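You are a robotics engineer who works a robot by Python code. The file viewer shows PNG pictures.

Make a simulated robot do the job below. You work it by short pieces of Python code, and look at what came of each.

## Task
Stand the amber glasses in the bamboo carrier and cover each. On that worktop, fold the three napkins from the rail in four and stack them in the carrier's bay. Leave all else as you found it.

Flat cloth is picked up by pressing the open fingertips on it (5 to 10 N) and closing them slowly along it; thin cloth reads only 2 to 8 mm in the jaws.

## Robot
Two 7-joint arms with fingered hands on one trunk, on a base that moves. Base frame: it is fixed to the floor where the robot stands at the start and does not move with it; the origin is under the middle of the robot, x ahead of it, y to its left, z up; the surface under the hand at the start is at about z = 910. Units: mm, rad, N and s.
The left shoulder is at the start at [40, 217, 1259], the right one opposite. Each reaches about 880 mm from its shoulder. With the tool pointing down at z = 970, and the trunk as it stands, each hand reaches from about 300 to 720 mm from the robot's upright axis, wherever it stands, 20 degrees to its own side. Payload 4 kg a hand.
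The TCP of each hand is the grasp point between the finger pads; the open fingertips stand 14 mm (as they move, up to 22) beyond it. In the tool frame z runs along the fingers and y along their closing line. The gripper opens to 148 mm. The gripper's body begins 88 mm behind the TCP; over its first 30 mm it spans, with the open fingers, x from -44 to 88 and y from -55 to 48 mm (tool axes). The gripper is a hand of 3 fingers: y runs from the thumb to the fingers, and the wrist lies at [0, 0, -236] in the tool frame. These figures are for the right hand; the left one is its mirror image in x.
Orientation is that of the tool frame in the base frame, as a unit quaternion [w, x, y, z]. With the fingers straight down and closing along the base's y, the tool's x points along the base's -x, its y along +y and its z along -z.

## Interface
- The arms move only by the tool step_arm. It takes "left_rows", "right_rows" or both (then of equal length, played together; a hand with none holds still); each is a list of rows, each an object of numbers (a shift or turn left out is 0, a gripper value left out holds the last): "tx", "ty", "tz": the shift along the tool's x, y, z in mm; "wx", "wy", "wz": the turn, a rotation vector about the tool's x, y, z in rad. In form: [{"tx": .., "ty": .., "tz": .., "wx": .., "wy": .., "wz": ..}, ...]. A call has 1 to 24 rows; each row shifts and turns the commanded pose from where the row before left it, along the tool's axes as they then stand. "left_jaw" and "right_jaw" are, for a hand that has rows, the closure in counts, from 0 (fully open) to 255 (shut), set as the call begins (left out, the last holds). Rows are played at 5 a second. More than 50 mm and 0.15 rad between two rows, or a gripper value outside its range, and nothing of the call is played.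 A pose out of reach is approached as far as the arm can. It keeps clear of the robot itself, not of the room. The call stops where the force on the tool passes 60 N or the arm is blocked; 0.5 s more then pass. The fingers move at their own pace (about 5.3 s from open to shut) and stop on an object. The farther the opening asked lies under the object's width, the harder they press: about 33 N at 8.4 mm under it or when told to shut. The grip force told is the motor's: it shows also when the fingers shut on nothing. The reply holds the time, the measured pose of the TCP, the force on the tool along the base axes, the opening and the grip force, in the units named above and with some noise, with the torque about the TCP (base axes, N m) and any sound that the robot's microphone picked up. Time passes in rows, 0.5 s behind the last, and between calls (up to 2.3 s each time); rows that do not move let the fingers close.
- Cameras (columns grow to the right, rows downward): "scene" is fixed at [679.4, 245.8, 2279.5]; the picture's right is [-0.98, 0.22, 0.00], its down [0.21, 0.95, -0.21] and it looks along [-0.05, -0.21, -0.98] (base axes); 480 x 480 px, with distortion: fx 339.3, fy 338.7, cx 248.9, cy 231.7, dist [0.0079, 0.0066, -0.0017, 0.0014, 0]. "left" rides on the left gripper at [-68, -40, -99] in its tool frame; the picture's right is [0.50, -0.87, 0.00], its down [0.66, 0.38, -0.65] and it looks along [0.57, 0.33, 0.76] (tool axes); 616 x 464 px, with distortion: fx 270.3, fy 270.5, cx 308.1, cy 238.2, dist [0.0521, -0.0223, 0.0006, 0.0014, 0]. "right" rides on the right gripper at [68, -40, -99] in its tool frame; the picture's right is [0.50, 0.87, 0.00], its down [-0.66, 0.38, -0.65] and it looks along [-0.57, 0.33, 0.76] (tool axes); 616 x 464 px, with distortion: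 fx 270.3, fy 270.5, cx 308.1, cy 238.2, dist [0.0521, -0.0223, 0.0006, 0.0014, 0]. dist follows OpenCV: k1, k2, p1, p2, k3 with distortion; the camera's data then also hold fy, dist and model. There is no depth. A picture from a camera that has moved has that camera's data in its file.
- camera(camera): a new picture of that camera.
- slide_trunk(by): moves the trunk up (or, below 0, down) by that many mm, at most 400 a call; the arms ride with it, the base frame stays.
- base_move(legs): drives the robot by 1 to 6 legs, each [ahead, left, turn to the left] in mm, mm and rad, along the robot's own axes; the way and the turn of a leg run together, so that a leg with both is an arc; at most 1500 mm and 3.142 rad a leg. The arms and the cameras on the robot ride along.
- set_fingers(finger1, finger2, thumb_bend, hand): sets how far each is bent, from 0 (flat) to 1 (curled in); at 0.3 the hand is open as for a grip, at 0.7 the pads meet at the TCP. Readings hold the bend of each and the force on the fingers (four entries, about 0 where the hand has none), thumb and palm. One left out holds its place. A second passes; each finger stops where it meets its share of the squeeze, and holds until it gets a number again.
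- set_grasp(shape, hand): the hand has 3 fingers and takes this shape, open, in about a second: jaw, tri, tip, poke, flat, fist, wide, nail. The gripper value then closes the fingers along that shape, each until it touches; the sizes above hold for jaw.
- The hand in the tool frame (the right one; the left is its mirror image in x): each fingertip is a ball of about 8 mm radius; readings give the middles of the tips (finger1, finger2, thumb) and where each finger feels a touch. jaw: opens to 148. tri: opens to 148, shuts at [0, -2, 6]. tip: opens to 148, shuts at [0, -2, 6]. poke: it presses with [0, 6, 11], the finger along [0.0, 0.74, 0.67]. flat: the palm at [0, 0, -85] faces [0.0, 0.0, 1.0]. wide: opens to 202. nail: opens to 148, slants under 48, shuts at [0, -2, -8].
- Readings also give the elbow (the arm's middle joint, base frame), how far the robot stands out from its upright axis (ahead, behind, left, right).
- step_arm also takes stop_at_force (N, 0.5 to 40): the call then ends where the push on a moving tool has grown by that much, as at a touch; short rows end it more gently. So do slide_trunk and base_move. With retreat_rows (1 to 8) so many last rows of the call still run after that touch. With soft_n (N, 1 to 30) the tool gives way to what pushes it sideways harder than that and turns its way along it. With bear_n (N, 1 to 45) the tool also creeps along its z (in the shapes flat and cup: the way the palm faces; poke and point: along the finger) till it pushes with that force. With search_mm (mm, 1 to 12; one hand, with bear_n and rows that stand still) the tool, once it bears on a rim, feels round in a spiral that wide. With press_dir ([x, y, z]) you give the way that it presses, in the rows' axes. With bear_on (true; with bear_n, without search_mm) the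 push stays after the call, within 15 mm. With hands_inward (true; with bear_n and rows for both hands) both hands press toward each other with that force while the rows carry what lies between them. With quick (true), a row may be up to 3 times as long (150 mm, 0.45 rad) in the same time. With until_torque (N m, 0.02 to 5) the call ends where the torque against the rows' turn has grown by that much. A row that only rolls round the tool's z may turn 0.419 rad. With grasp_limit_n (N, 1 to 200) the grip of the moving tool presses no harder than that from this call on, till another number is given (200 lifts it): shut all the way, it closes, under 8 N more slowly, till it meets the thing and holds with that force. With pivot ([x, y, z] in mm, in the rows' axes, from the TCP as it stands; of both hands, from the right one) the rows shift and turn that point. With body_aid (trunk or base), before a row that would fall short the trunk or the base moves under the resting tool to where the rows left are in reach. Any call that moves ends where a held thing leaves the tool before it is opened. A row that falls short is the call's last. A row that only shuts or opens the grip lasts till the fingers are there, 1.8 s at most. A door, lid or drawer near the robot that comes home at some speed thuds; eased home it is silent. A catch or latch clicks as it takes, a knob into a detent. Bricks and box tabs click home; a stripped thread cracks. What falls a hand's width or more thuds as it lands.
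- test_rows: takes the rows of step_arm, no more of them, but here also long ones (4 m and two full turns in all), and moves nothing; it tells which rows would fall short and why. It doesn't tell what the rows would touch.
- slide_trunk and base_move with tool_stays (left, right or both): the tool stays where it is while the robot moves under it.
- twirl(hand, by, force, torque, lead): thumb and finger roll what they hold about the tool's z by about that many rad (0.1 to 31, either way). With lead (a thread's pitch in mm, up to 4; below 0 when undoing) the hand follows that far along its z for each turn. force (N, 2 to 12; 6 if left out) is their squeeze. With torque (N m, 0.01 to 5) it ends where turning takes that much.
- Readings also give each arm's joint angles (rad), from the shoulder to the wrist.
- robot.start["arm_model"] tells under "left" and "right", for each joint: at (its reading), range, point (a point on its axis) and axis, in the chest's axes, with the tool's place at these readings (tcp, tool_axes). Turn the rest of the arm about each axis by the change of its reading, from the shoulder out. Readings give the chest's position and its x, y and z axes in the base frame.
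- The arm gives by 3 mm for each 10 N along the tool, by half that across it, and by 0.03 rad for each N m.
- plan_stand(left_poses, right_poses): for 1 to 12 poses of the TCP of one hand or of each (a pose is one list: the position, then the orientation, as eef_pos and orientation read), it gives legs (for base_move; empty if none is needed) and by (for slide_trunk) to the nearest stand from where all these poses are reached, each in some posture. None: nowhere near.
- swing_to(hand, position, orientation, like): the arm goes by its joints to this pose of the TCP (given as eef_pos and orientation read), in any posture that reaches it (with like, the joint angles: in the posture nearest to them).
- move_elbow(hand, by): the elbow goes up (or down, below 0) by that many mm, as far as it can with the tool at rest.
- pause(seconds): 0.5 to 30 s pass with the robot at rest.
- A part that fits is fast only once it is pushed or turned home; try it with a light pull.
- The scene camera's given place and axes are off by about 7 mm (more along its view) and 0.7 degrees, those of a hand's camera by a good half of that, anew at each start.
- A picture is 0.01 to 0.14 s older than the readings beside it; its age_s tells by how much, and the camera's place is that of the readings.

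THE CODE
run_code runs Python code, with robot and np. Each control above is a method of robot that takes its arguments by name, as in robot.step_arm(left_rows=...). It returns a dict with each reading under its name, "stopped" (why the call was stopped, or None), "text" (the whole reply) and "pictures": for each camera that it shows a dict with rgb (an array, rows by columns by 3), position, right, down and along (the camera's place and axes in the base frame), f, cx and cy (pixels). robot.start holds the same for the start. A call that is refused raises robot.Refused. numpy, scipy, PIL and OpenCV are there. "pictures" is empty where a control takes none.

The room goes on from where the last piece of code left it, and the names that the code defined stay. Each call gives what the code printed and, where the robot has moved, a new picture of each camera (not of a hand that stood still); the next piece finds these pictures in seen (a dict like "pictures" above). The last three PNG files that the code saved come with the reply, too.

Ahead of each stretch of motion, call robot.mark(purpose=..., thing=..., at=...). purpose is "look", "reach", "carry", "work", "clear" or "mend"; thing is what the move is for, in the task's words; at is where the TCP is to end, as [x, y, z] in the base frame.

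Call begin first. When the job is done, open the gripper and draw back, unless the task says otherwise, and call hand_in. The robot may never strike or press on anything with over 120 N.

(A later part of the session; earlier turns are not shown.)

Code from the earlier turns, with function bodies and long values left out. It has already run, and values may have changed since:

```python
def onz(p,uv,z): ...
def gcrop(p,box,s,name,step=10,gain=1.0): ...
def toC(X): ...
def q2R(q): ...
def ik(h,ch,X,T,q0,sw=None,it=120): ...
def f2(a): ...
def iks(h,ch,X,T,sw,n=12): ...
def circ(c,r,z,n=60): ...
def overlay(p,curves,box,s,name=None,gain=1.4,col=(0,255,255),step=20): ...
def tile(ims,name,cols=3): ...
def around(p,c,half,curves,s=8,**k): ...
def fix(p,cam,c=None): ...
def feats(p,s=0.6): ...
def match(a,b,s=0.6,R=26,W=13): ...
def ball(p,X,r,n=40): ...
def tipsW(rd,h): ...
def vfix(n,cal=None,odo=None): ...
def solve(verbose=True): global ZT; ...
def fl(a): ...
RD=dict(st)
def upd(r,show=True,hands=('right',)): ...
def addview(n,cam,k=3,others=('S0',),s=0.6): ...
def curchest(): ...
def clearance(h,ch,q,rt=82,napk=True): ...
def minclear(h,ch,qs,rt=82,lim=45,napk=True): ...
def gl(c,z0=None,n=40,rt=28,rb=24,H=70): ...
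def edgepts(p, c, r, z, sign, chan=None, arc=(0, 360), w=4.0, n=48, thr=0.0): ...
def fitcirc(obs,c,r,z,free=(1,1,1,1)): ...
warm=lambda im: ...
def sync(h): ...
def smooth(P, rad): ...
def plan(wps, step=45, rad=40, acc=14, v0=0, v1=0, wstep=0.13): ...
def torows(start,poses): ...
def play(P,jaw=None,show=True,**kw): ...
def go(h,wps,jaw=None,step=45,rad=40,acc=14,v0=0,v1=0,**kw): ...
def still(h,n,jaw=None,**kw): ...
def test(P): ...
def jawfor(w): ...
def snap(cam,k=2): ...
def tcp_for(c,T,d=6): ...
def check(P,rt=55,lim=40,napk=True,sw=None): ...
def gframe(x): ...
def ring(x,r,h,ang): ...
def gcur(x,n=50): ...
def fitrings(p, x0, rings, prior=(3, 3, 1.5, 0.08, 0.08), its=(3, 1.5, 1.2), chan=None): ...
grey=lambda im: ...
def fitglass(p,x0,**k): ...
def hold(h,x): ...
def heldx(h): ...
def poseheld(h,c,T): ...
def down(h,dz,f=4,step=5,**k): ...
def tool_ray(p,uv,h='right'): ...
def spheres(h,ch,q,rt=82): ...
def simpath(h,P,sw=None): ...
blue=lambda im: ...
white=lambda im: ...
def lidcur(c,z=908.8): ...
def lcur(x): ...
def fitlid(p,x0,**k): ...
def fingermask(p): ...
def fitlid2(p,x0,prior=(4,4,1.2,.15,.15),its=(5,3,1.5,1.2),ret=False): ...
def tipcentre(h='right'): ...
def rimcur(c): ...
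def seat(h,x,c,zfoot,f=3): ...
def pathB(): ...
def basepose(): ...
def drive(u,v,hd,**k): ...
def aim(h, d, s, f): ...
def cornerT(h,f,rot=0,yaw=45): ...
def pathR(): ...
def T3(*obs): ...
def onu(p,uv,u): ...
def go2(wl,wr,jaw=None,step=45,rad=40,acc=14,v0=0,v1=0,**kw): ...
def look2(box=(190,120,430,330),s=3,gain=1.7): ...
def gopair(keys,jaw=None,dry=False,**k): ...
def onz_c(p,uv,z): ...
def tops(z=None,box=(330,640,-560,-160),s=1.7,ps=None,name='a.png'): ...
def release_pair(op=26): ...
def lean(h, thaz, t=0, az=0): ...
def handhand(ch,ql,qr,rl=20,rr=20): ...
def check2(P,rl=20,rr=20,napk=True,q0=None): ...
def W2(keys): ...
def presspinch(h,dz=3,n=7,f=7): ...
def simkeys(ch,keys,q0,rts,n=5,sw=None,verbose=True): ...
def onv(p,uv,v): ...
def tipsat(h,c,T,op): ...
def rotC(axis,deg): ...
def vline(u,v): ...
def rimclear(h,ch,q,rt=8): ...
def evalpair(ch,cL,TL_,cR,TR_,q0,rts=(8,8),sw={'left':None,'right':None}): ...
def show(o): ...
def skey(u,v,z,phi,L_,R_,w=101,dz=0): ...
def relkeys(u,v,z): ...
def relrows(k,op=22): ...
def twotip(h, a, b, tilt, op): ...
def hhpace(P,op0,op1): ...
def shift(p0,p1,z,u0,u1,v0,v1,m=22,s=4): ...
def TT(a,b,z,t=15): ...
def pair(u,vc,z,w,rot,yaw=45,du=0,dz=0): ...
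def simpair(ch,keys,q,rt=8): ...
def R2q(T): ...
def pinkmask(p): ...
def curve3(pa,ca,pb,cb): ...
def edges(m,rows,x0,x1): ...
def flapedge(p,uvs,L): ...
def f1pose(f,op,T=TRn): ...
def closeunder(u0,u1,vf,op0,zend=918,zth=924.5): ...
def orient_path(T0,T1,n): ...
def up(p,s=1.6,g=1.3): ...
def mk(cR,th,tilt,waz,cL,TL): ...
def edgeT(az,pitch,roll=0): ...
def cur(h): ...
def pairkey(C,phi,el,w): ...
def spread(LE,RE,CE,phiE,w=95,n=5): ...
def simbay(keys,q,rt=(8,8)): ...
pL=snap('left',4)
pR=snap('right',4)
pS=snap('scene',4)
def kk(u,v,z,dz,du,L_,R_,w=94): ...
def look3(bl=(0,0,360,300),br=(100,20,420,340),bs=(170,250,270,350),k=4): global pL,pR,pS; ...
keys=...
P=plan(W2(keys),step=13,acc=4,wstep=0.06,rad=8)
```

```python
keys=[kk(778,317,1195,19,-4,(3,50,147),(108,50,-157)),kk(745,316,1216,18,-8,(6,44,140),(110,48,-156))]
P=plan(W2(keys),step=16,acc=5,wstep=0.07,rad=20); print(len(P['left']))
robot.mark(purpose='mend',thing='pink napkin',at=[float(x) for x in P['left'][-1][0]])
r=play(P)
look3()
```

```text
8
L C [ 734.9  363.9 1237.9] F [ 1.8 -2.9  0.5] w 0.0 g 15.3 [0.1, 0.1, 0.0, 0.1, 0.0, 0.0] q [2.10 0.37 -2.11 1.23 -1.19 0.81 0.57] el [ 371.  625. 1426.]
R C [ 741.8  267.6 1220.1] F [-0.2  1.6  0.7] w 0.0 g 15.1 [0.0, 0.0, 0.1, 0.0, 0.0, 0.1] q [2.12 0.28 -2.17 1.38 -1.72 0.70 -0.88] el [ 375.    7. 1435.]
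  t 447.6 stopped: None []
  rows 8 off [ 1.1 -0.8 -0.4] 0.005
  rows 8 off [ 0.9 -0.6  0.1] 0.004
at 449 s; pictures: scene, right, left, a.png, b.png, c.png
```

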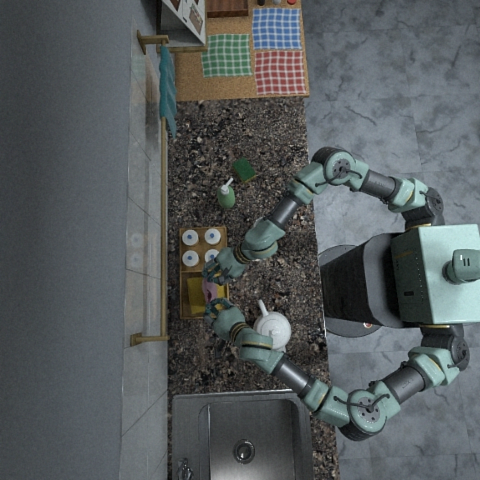

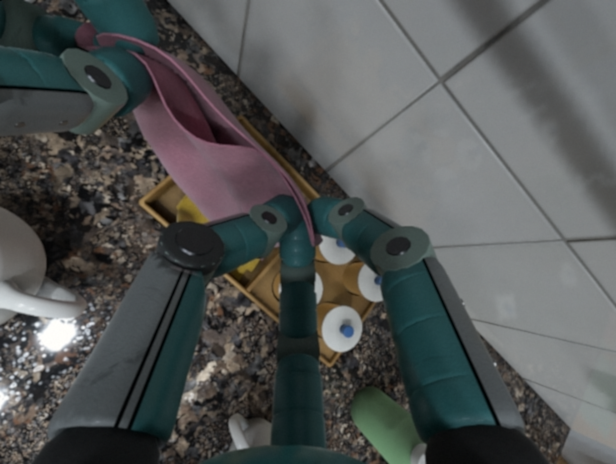

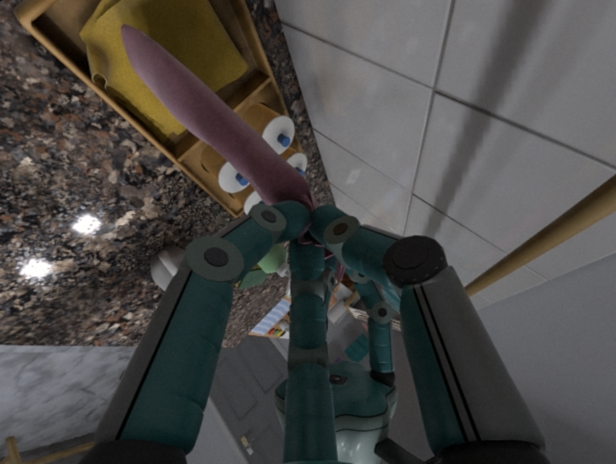

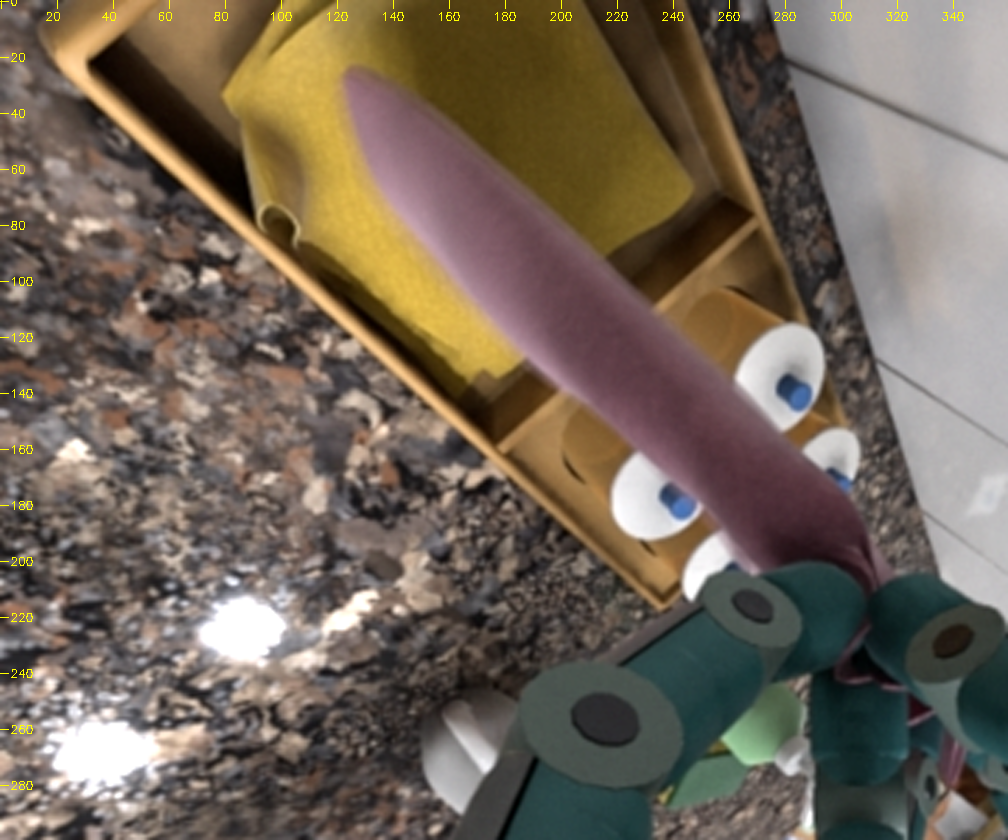

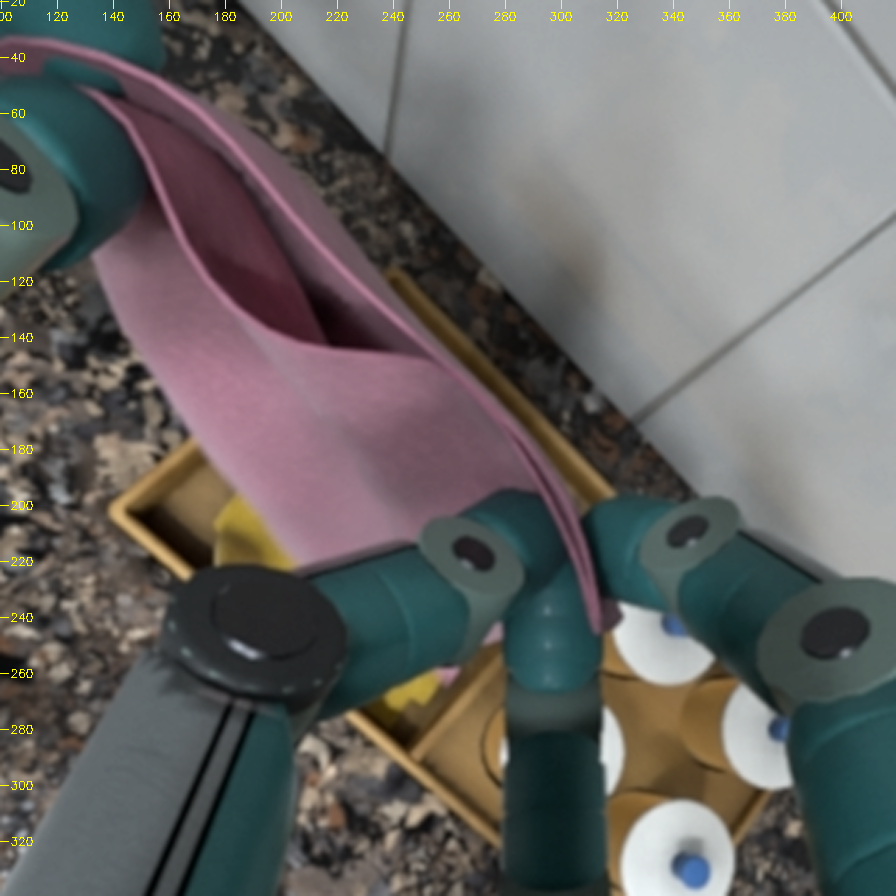

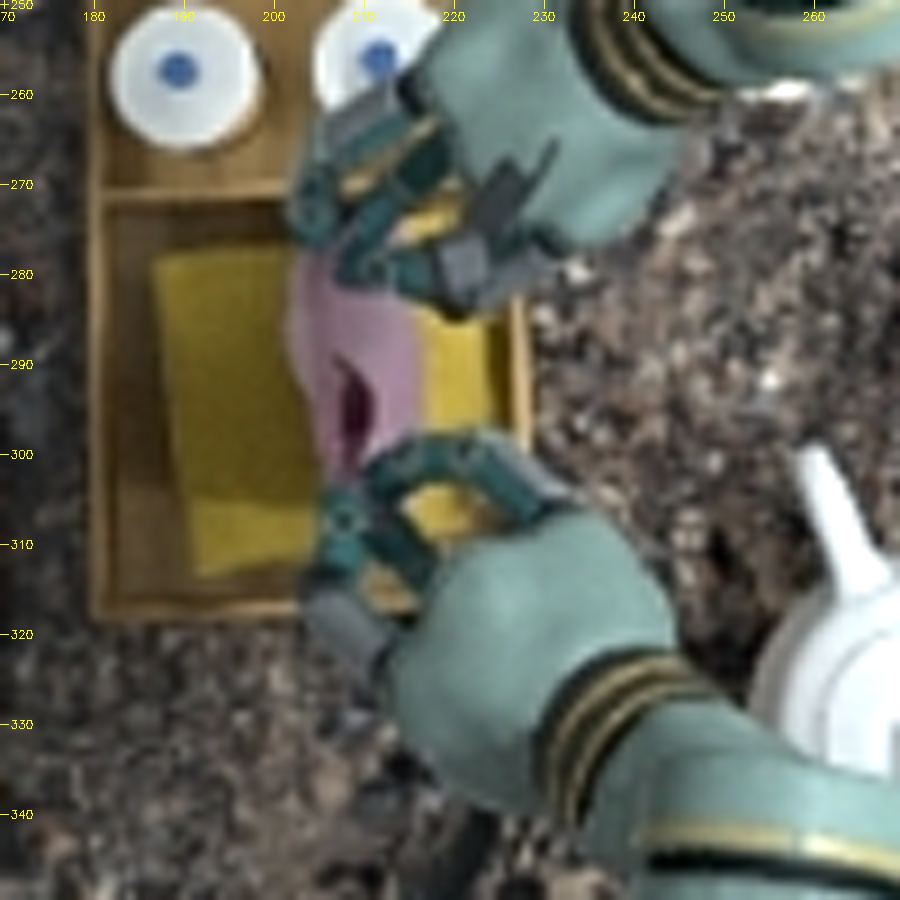

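```python
tl=toC(tipsW(RD,'left')).mean(0); tr=toC(tipsW(RD,'right')).mean(0); print(tl,tr)
for z in(955,965,975):
    a=toC(onz(pL,(126,23),z)); b=toC(onz(pR,(259,263),z)); print(z,a,round(np.linalg.norm(a-tl)),b,round(np.linalg.norm(b-tr)),toC(onz(pL,(123,35),z+10)),toC(onz(pL,(140,28),z+10)))
for z in(937,945,952): print(z,toC(onz(pL,(99,72),z)),toC(onz(pL,(92,80),z)),toC(onz(pL,(106,83),z)))
gcrop(pL,(60,0,200,150),6.5,'a.png',gain=1.6,step=10); gcrop(pR,(220,220,310,300),9,'b.png',gain=1.4,step=10)
```

```text
[ 738.3  360.8 1232.3] [ 746.7  269.9 1215.6]
955 [765.6 364.9 955. ] 279 [743.3 235.8 955. ] 263 [755.6 363.4 965. ] [771.6 359.9 965. ]
965 [764.3 368.3 965. ] 269 [742.3 237.1 965. ] 253 [754.6 367.  975. ] [770.1 363.6 975. ]
975 [763.  371.8 975. ] 259 [741.4 238.5 975. ] 243 [753.5 370.6 985. ] [768.6 367.3 985. ]
937 [716.9 343.1 937. ] [706.5 341.7 937. ] [714. 333. 937.]
945 [717.1 346.2 945. ] [706.9 344.9 945. ] [714.2 336.3 945. ]
952 [717.2 348.9 952. ] [707.2 347.6 952. ] [714.4 339.2 952. ]
at 449 s; pictures: a.png, b.png
```

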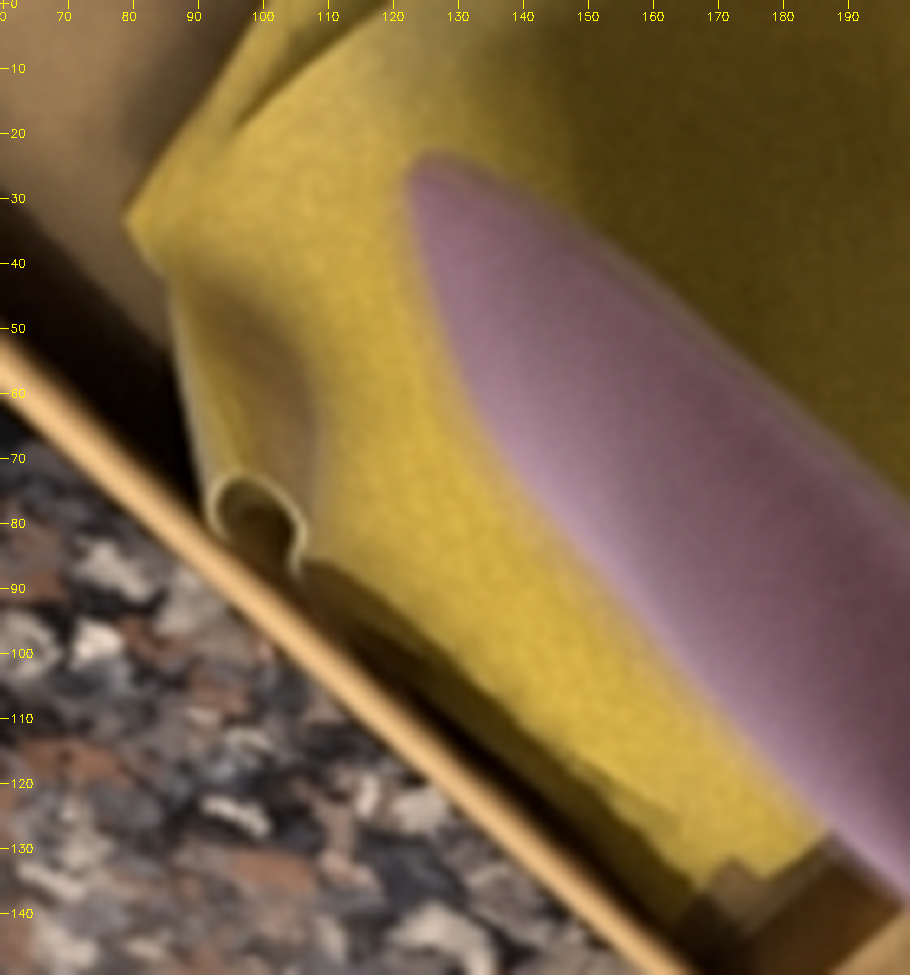

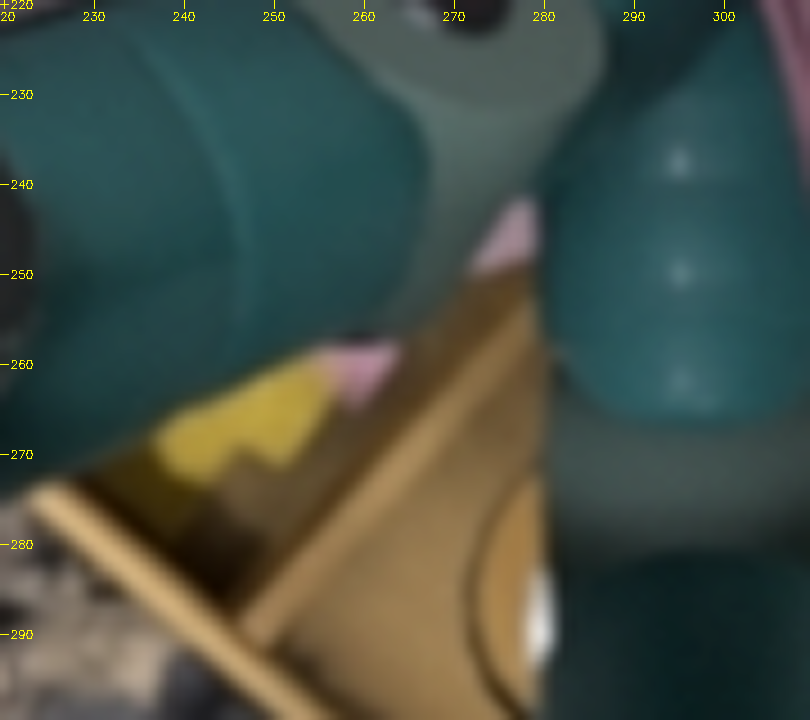

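```python
L1=(6,44,140); R1=(110,48,-156)
keys=[kk(724,313,1203,20,-15,L1,R1),kk(722,311,1178,24,-15,L1,R1),kk(738,312,1171,27,-10,L1,R1),kk(770,314,1168,26,-3,(4,48,145),(109,49,-157)),kk(800,316,1159,23,0,(2,52,150),(107,51,-158))]
P=plan(W2(keys),step=11,acc=4,wstep=0.06,rad=8); print(len(P['left']))
robot.mark(purpose='work',thing='pink napkin',at=[float(x) for x in P['left'][-1][0]])
r=play(P)
look3(); tops(932,(680,920,200,420),2.4,name='c.png')
```

```text
16
L C [ 796.8  363.1 1185.9] F [ 1.1 -2.4  1.1] w 0.0 g 15.4 [0.1, 0.1, 0.0, 0.0, 0.0, 0.1] q [1.99 0.29 -2.21 1.14 -1.31 0.49 0.70] el [ 395.  599. 1389.]
R C [ 796.5  268.5 1163.5] F [-0.3  2.9  0.3] w 0.0 g 14.8 [0.1, 0.0, 0.0, 0.0, 0.0, 0.0] q [1.95 0.21 -2.17 1.16 -1.78 0.59 -0.84] el [ 405.   31. 1378.]
  t 452.8 stopped: None []
  rows 16 off [ 0.9 -0.8  0.2] 0.005
  rows 16 off [ 0.8 -0.1  0.7] 0.001
at 453 s; pictures: scene, right, left, a.png, b.png, c.png
```

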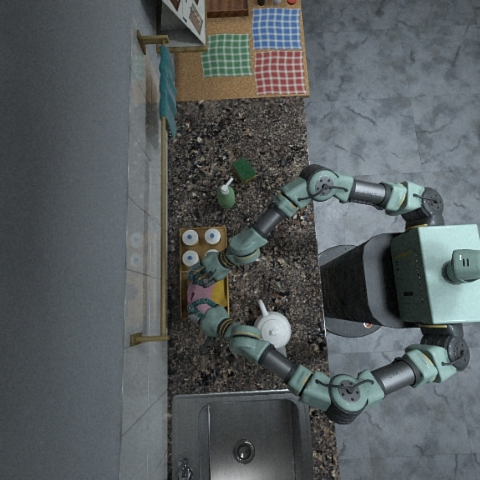

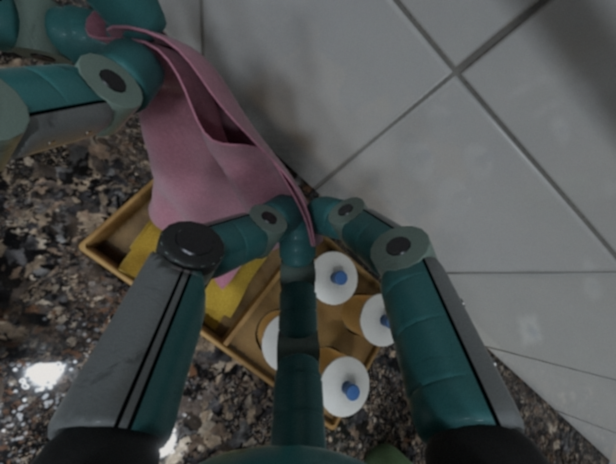

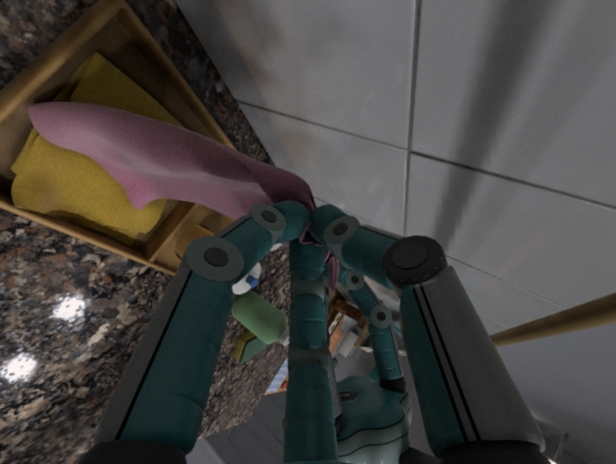

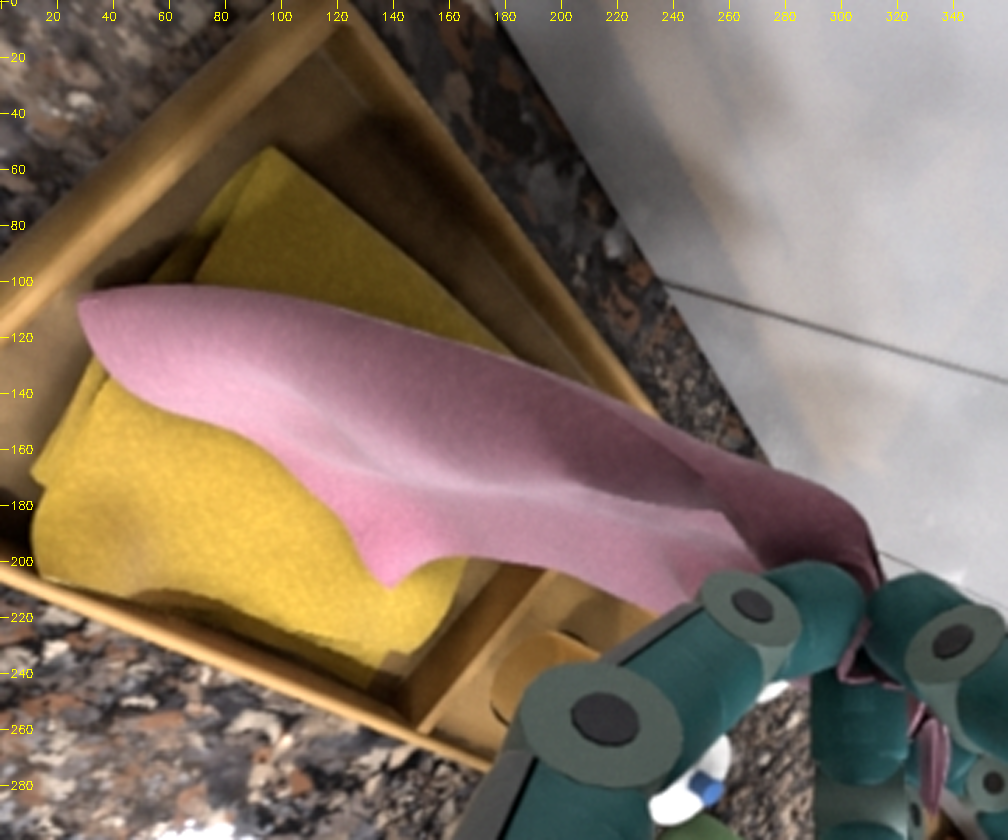

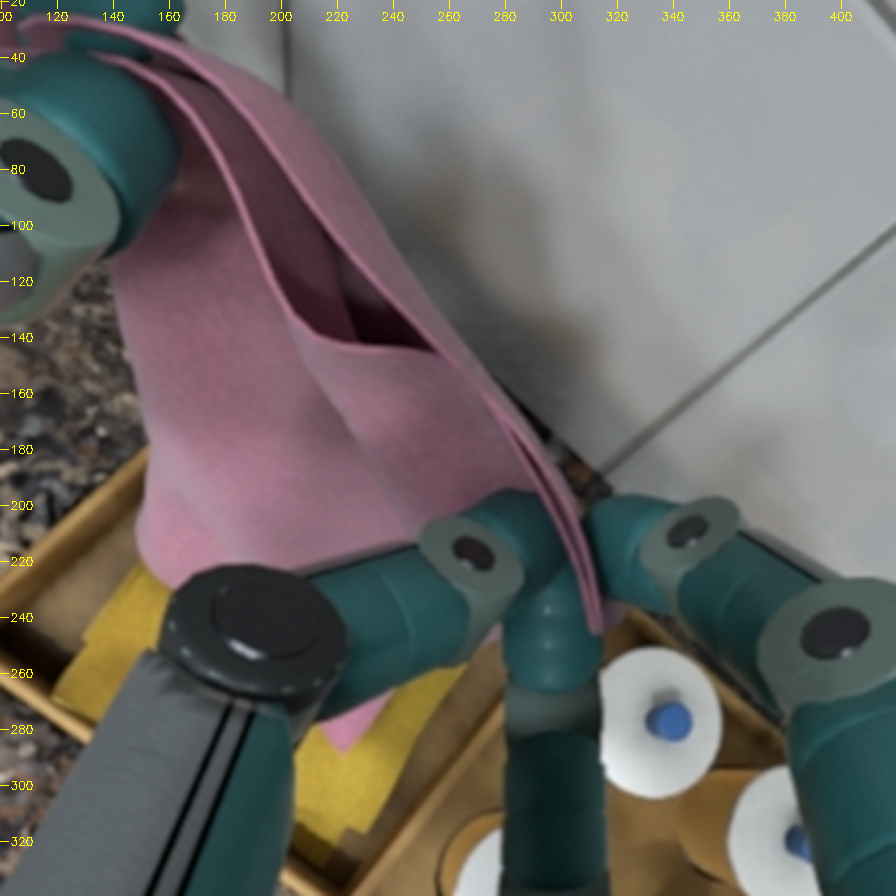

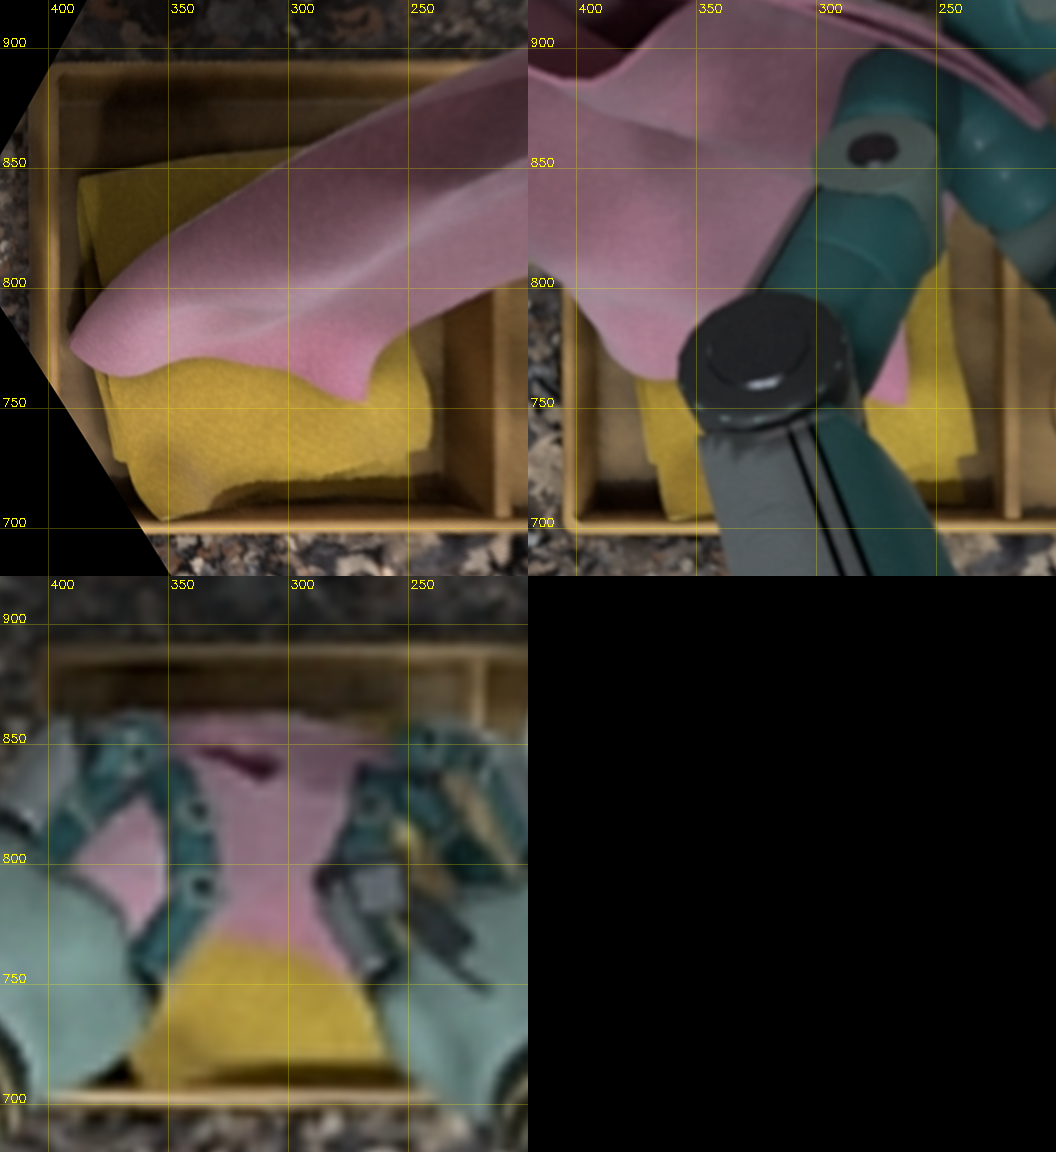

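```python
L1=(7,41,132); R1=(110,48,-156)
keys=[kk(772,312,1187,22,-6,(4,47,143),(109,49,-157)),kk(742,307,1200,21,-14,L1,R1)]
P=plan(W2(keys),step=14,acc=5,wstep=0.07,rad=20); print(len(P['left'])); check2(P,8,8,False)
robot.mark(purpose='mend',thing='pink napkin',at=[float(x) for x in P['left'][-1][0]])
r=play(P)
look3(bl=(40,0,360,280))
```

```text
9
left ik 0.0 [2.05 0.35 -2.07 1.13 -1.10 0.93 0.45] max|q7| 0.69 min q6 0.5 {}
right ik 0.2 [2.10 0.30 -2.18 1.40 -1.76 0.68 -0.84] max|q7| 0.89 min q6 0.6 {}
hands (22, 'fing', 'fing', 0)
L C [ 725.9  354.6 1225. ] F [ 1.6 -2.4  0.7] w 0.0 g 15.0 [0.0, 0.0, 0.0, 0.1, 0.0, 0.1] q [2.06 0.35 -2.07 1.15 -1.11 0.93 0.46] el [ 379.  618. 1413.]
R C [ 738.8  259.7 1204.6] F [-0.1  1.7  0.2] w 0.0 g 14.4 [0.0, 0.0, 0.0, 0.0, 0.0, 0.0] q [2.12 0.30 -2.20 1.42 -1.76 0.66 -0.82] el [ 375.   -1. 1431.]
  t 455.3 stopped: None []
  rows 9 off [ 0.6 -0.6 -0.5] 0.006
  rows 9 off [ 0.8 -0.2  0.6] 0.006
at 456 s; pictures: scene, right, left, a.png, b.png, c.png
```

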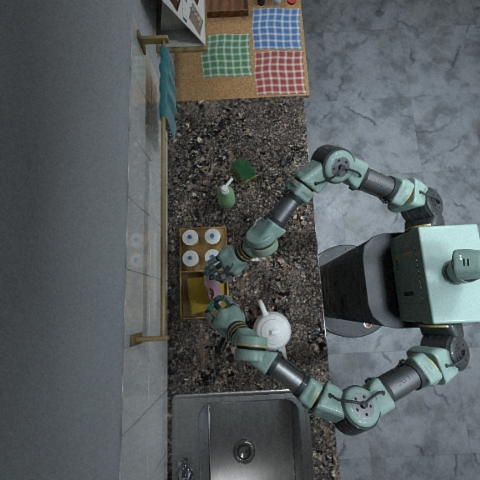

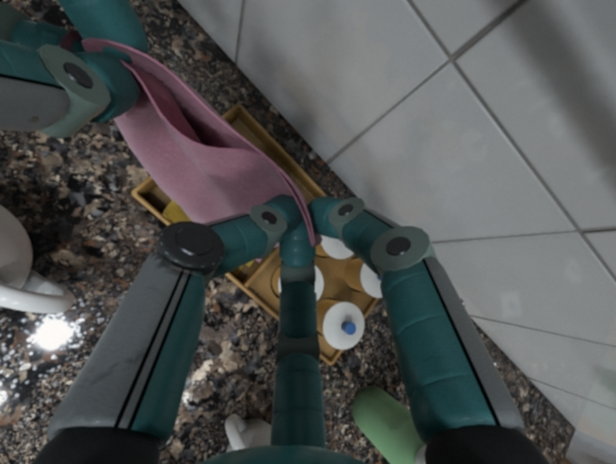

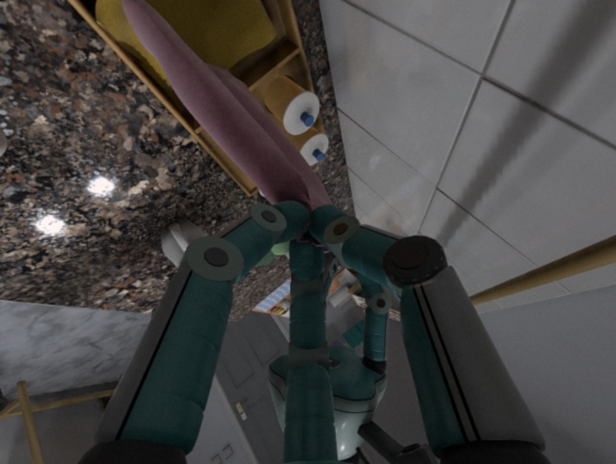

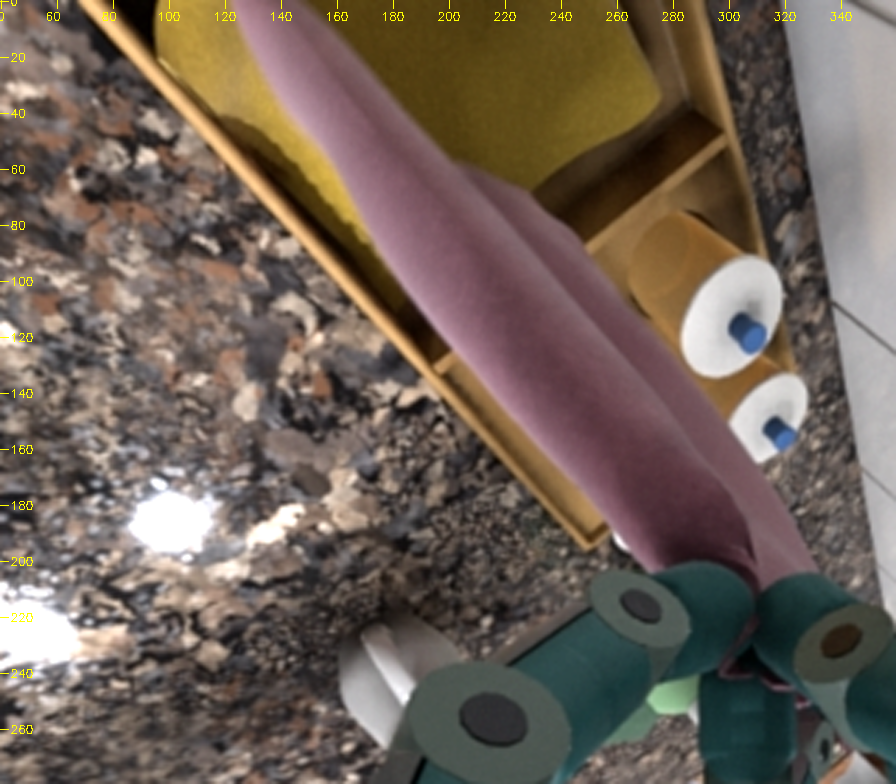

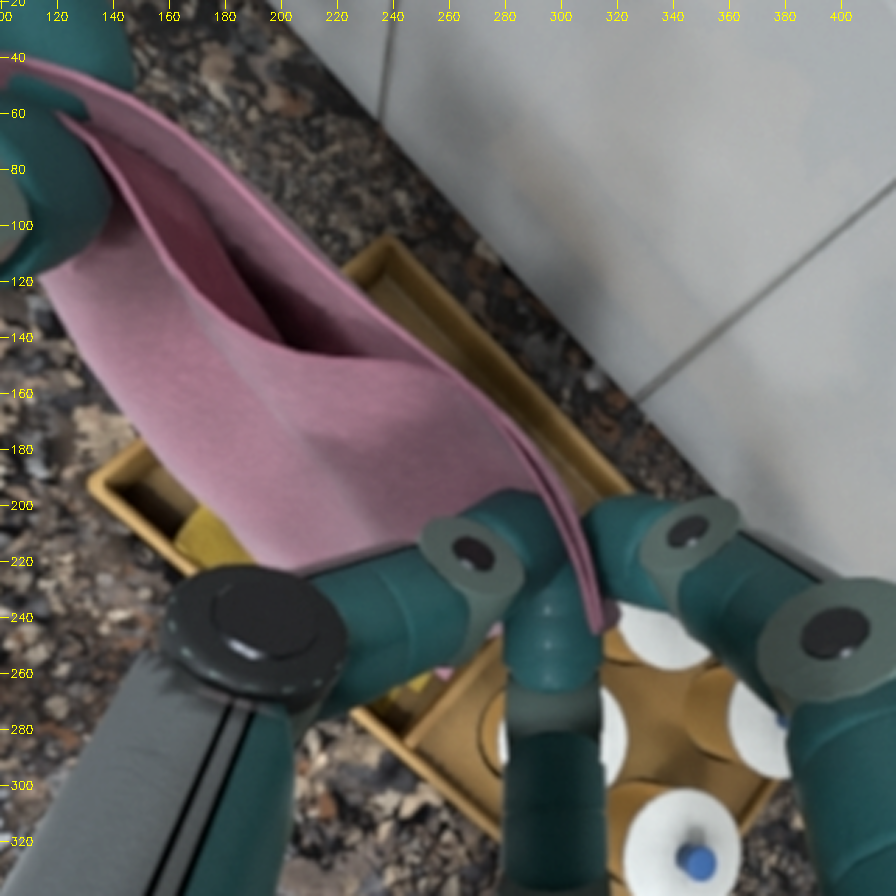

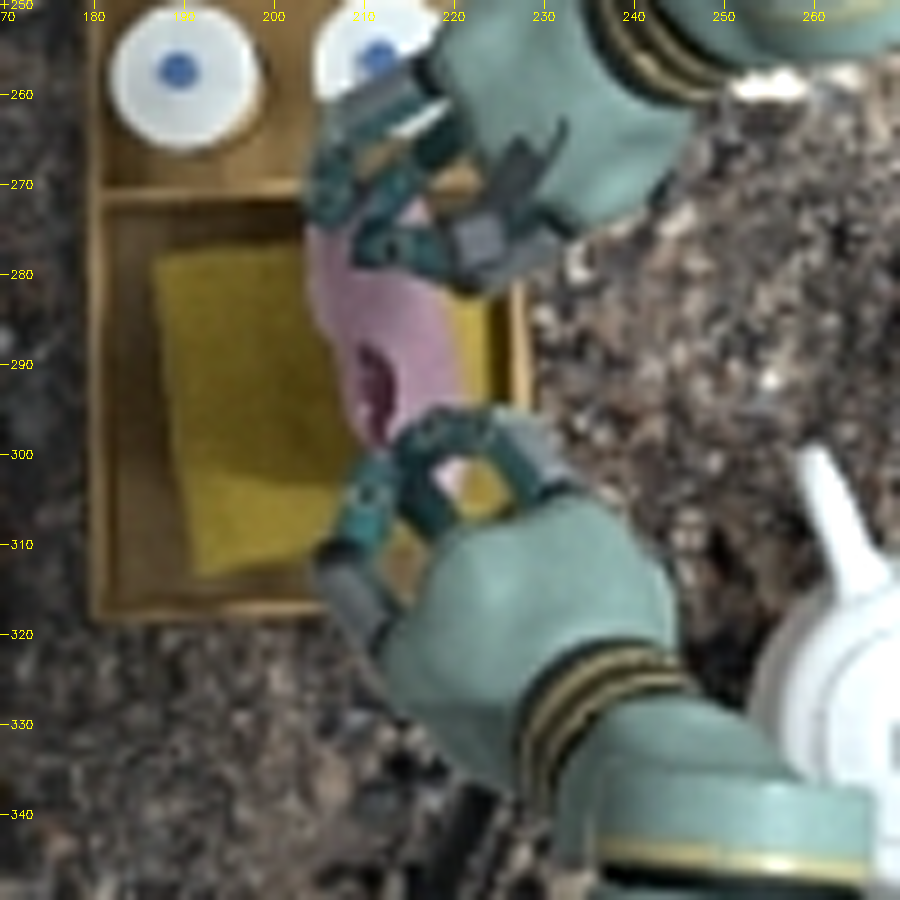

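```python
tl=toC(tipsW(RD,'left')).mean(0); tr=toC(tipsW(RD,'right')).mean(0); print(tl,tr)
for z in(948,955,962):
    print(z,toC(onz(pL,(124,0),z)),toC(onz(pL,(147,0),z+5)),toC(onz(pR,(259,263),z-5)))
```

```text
[ 728.4  351.1 1219.2] [ 743.7  261.9 1200.1]
948 [735.8 359.5 948. ] [751.5 352.6 953. ] [740.3 227.1 943. ]
955 [735.5 361.9 955. ] [750.8 355.2 960. ] [739.6 228.1 950. ]
962 [735.2 364.3 962. ] [750.2 357.8 967. ] [739.  229.1 957. ]
at 456 s; pictures: none, as the robot has not moved
```

```python
keys=[kk(731,316,1186,21,-14,L1,R1),kk(730,317,1170,21,-13,L1,R1),kk(752,317,1165,21,-7,(6,44,138),R1),kk(774,317,1152,21,-2,(4,47,143),(109,49,-157)),kk(803,317,1126,20,0,(2,50,148),(107,51,-158))]
P=plan(W2(keys),step=11,acc=4,wstep=0.06,rad=6); print(len(P['left']))
robot.mark(purpose='work',thing='pink napkin',at=[float(x) for x in P['left'][-1][0]])
r=play(P)
look3(); tops(930,(680,920,200,420),2.4,name='c.png')
```

```text
15
L C [ 800.5  364.4 1149.5] F [ 0.6 -2.4  1.2] w 0.0 g 14.7 [0.0, 0.1, 0.0, 0.0, 0.0, 0.0] q [1.91 0.30 -2.16 1.09 -1.30 0.51 0.61] el [ 404.  599. 1361.]
R C [ 799.9  268.7 1130.2] F [-0.3  2.4  0.3] w 0.0 g 15.4 [0.0, 0.0, 0.0, 0.0, 0.1, 0.0] q [1.90 0.20 -2.20 1.16 -1.84 0.54 -0.76] el [ 411.   35. 1360.]
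  t 459.6 stopped: None []
  rows 15 off [ 1.4 -0.9 -0.4] 0.004
  rows 15 off [ 1.2 -0.6  0.4] 0.005
at 460 s; pictures: scene, right, left, a.png, b.png, c.png
```

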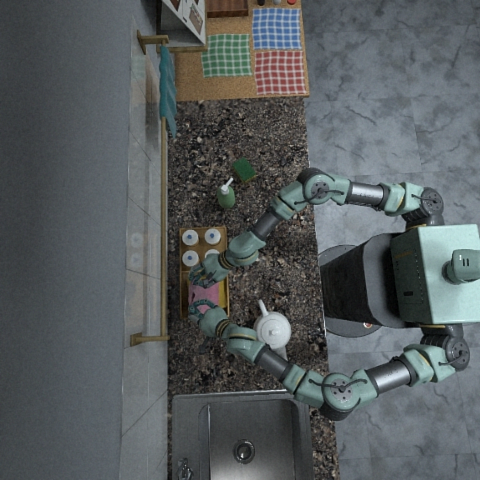

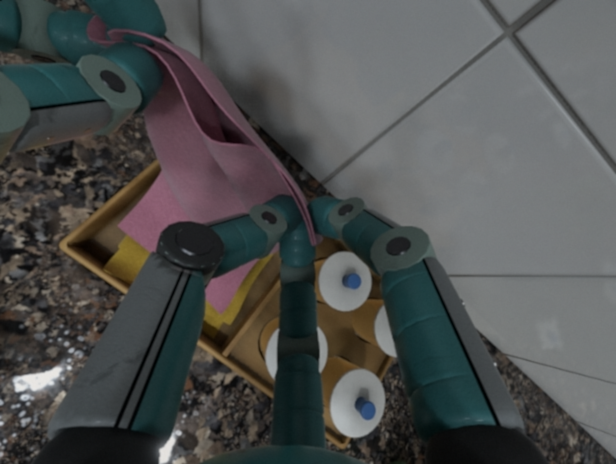

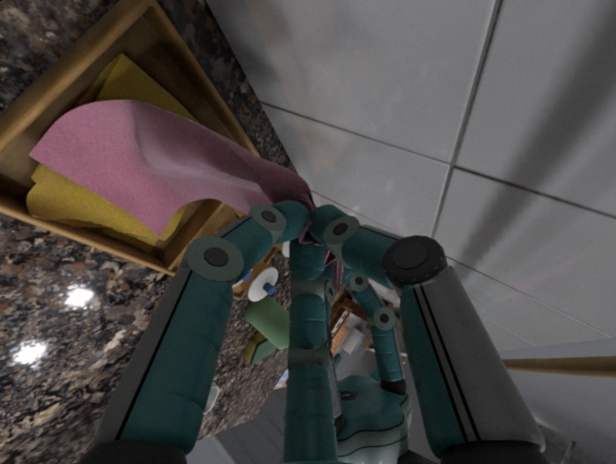

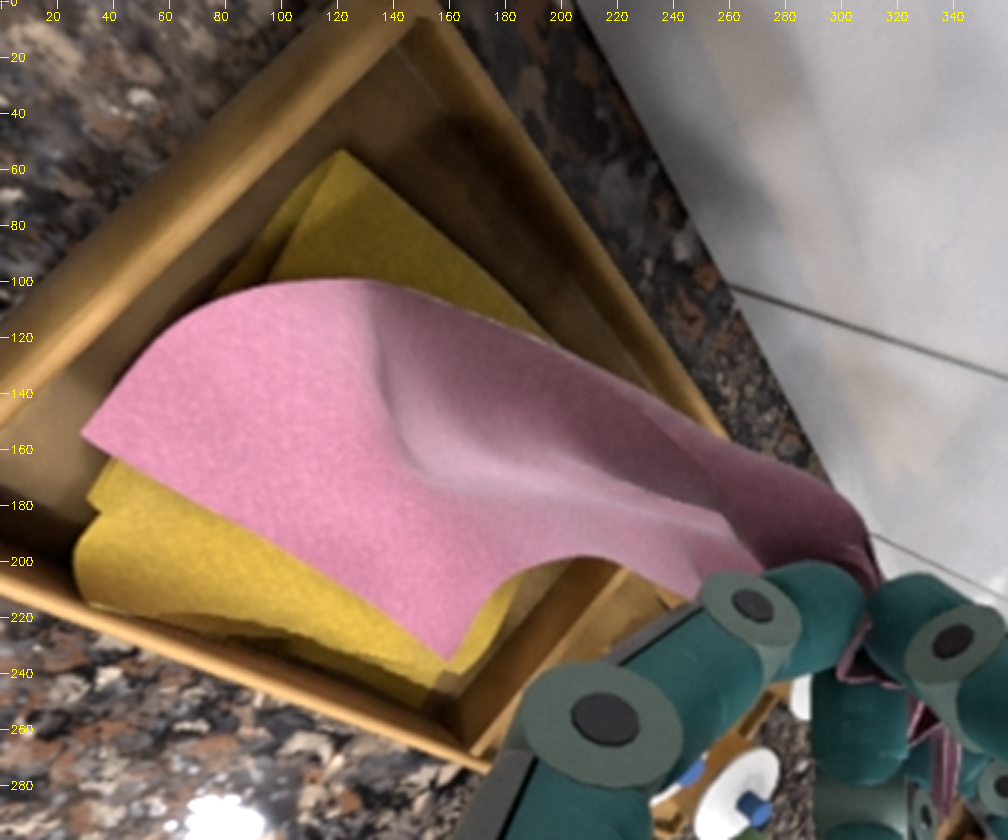

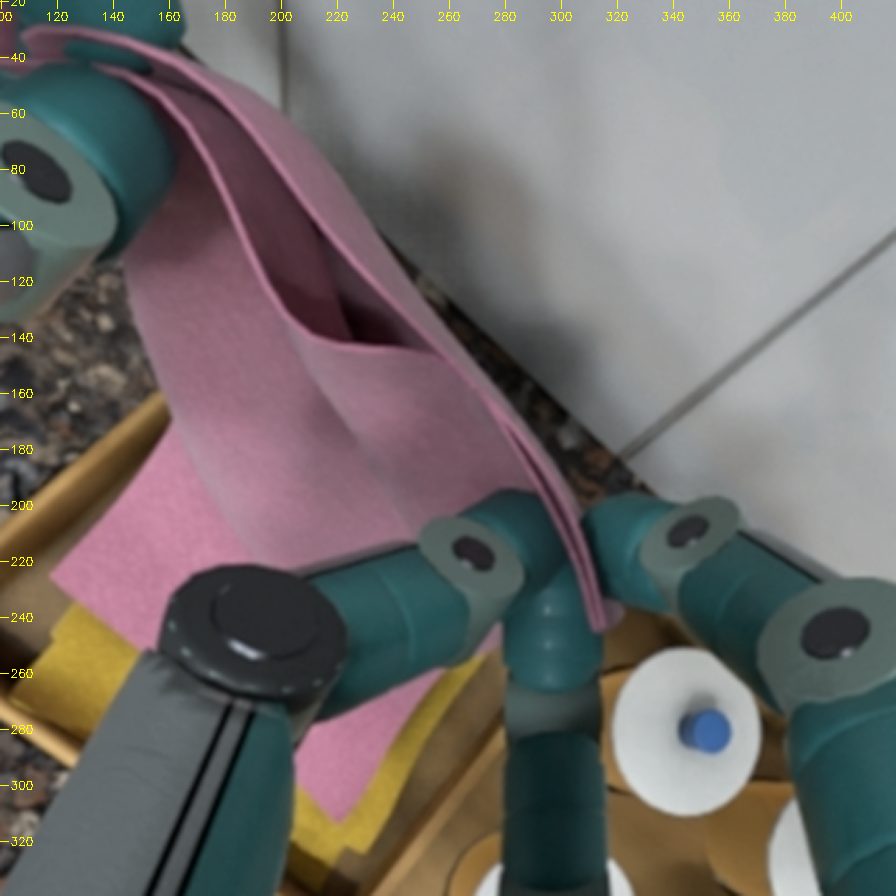

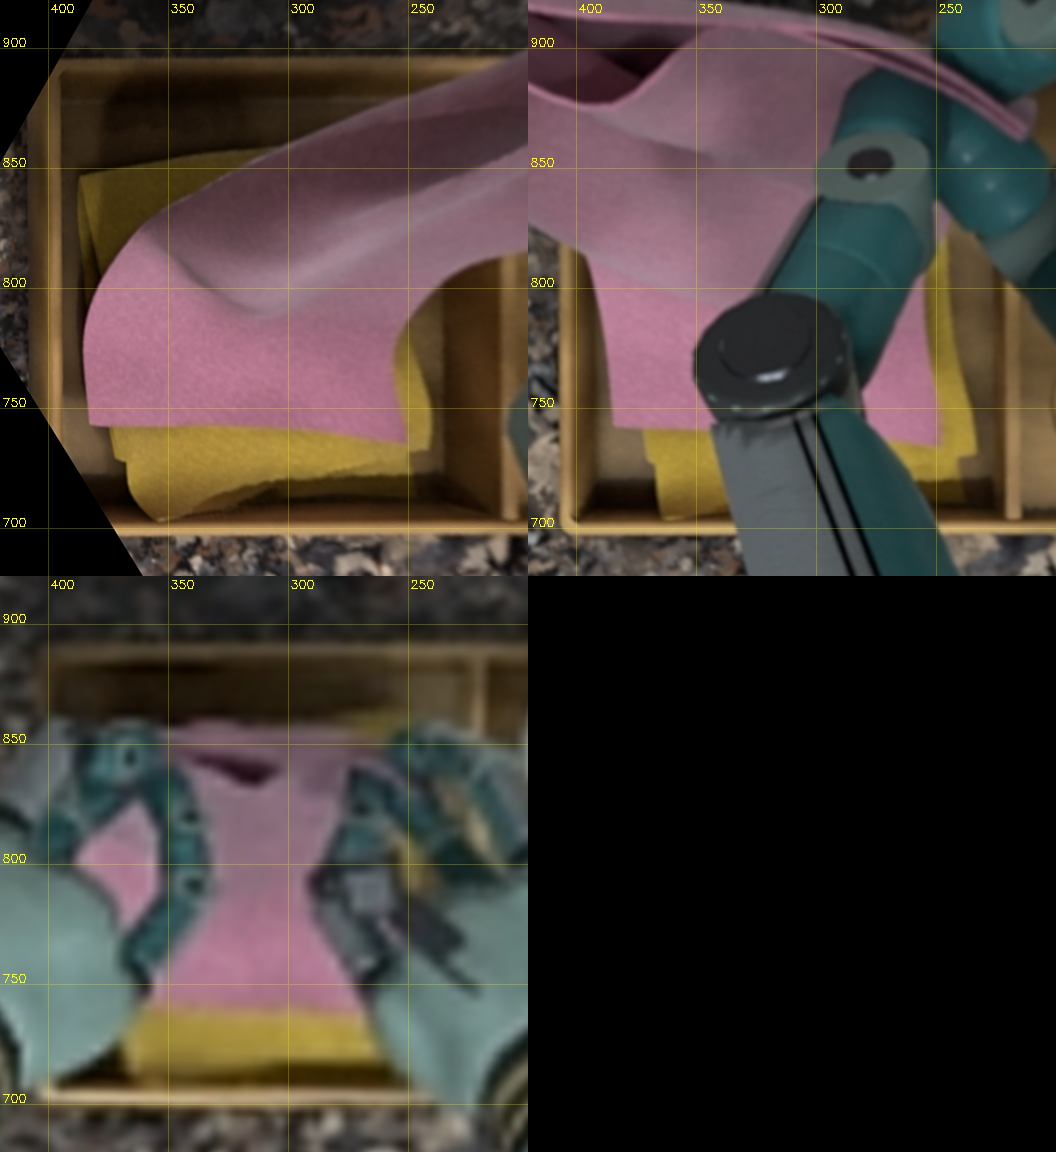

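```python
keys=[kk(832,316,1092,20,3,(1,52,151),(106,52,-159)),kk(856,316,1052,19,5,(0,55,154),(105,55,-161))]
P=plan(W2(keys),step=18,acc=5,wstep=0.07,rad=20); print(len(P['left'])); check2(P,8,8,False); print(test(P)[:30])
robot.mark(purpose='work',thing='pink napkin',at=[float(x) for x in P['left'][-1][0]])
r=play(P)
look3(bl=(0,60,360,360),br=(0,20,360,400)); tops(930,(680,920,200,420),2.4,name='c.png')
```

```text
9
left ik 0.1 [1.65 0.16 -2.10 0.73 -1.30 0.39 0.44] max|q7| 0.61 min q6 0.39 {}
right ik 0.2 [1.65 0.08 -2.17 0.77 -1.81 0.40 -0.85] max|q7| 0.86 min q6 0.4 {}
hands (16, 'fing', 'fing', 6)
every row is in reach
left fin
L C [ 859.7  363.7 1073. ] F [ 0.3 -2.   1.3] w 0.0 g 15.2 [0.0, 0.0, 0.1, 0.0, 0.0, 0.0] q [1.66 0.17 -2.10 0.74 -1.30 0.39 0.45] el [ 427.  552. 1275.]
R C [ 855.   268.8 1055.6] F [0.2 2.3 1.1] w 0.0 g 15.1 [0.0, 0.1, 0.0, 0.0, 0.0, 0.0] q [1.66 0.08 -2.16 0.78 -1.81 0.41 -0.85] el [ 429.   79. 1273.]
  t 462.0 stopped: None []
  rows 9 off [ 3.1 -0.4 -1.4] 0.003
  rows 9 off [3.7 0.4 0.2] 0.004
at 462 s; pictures: scene, right, left, a.png, b.png, c.png
```

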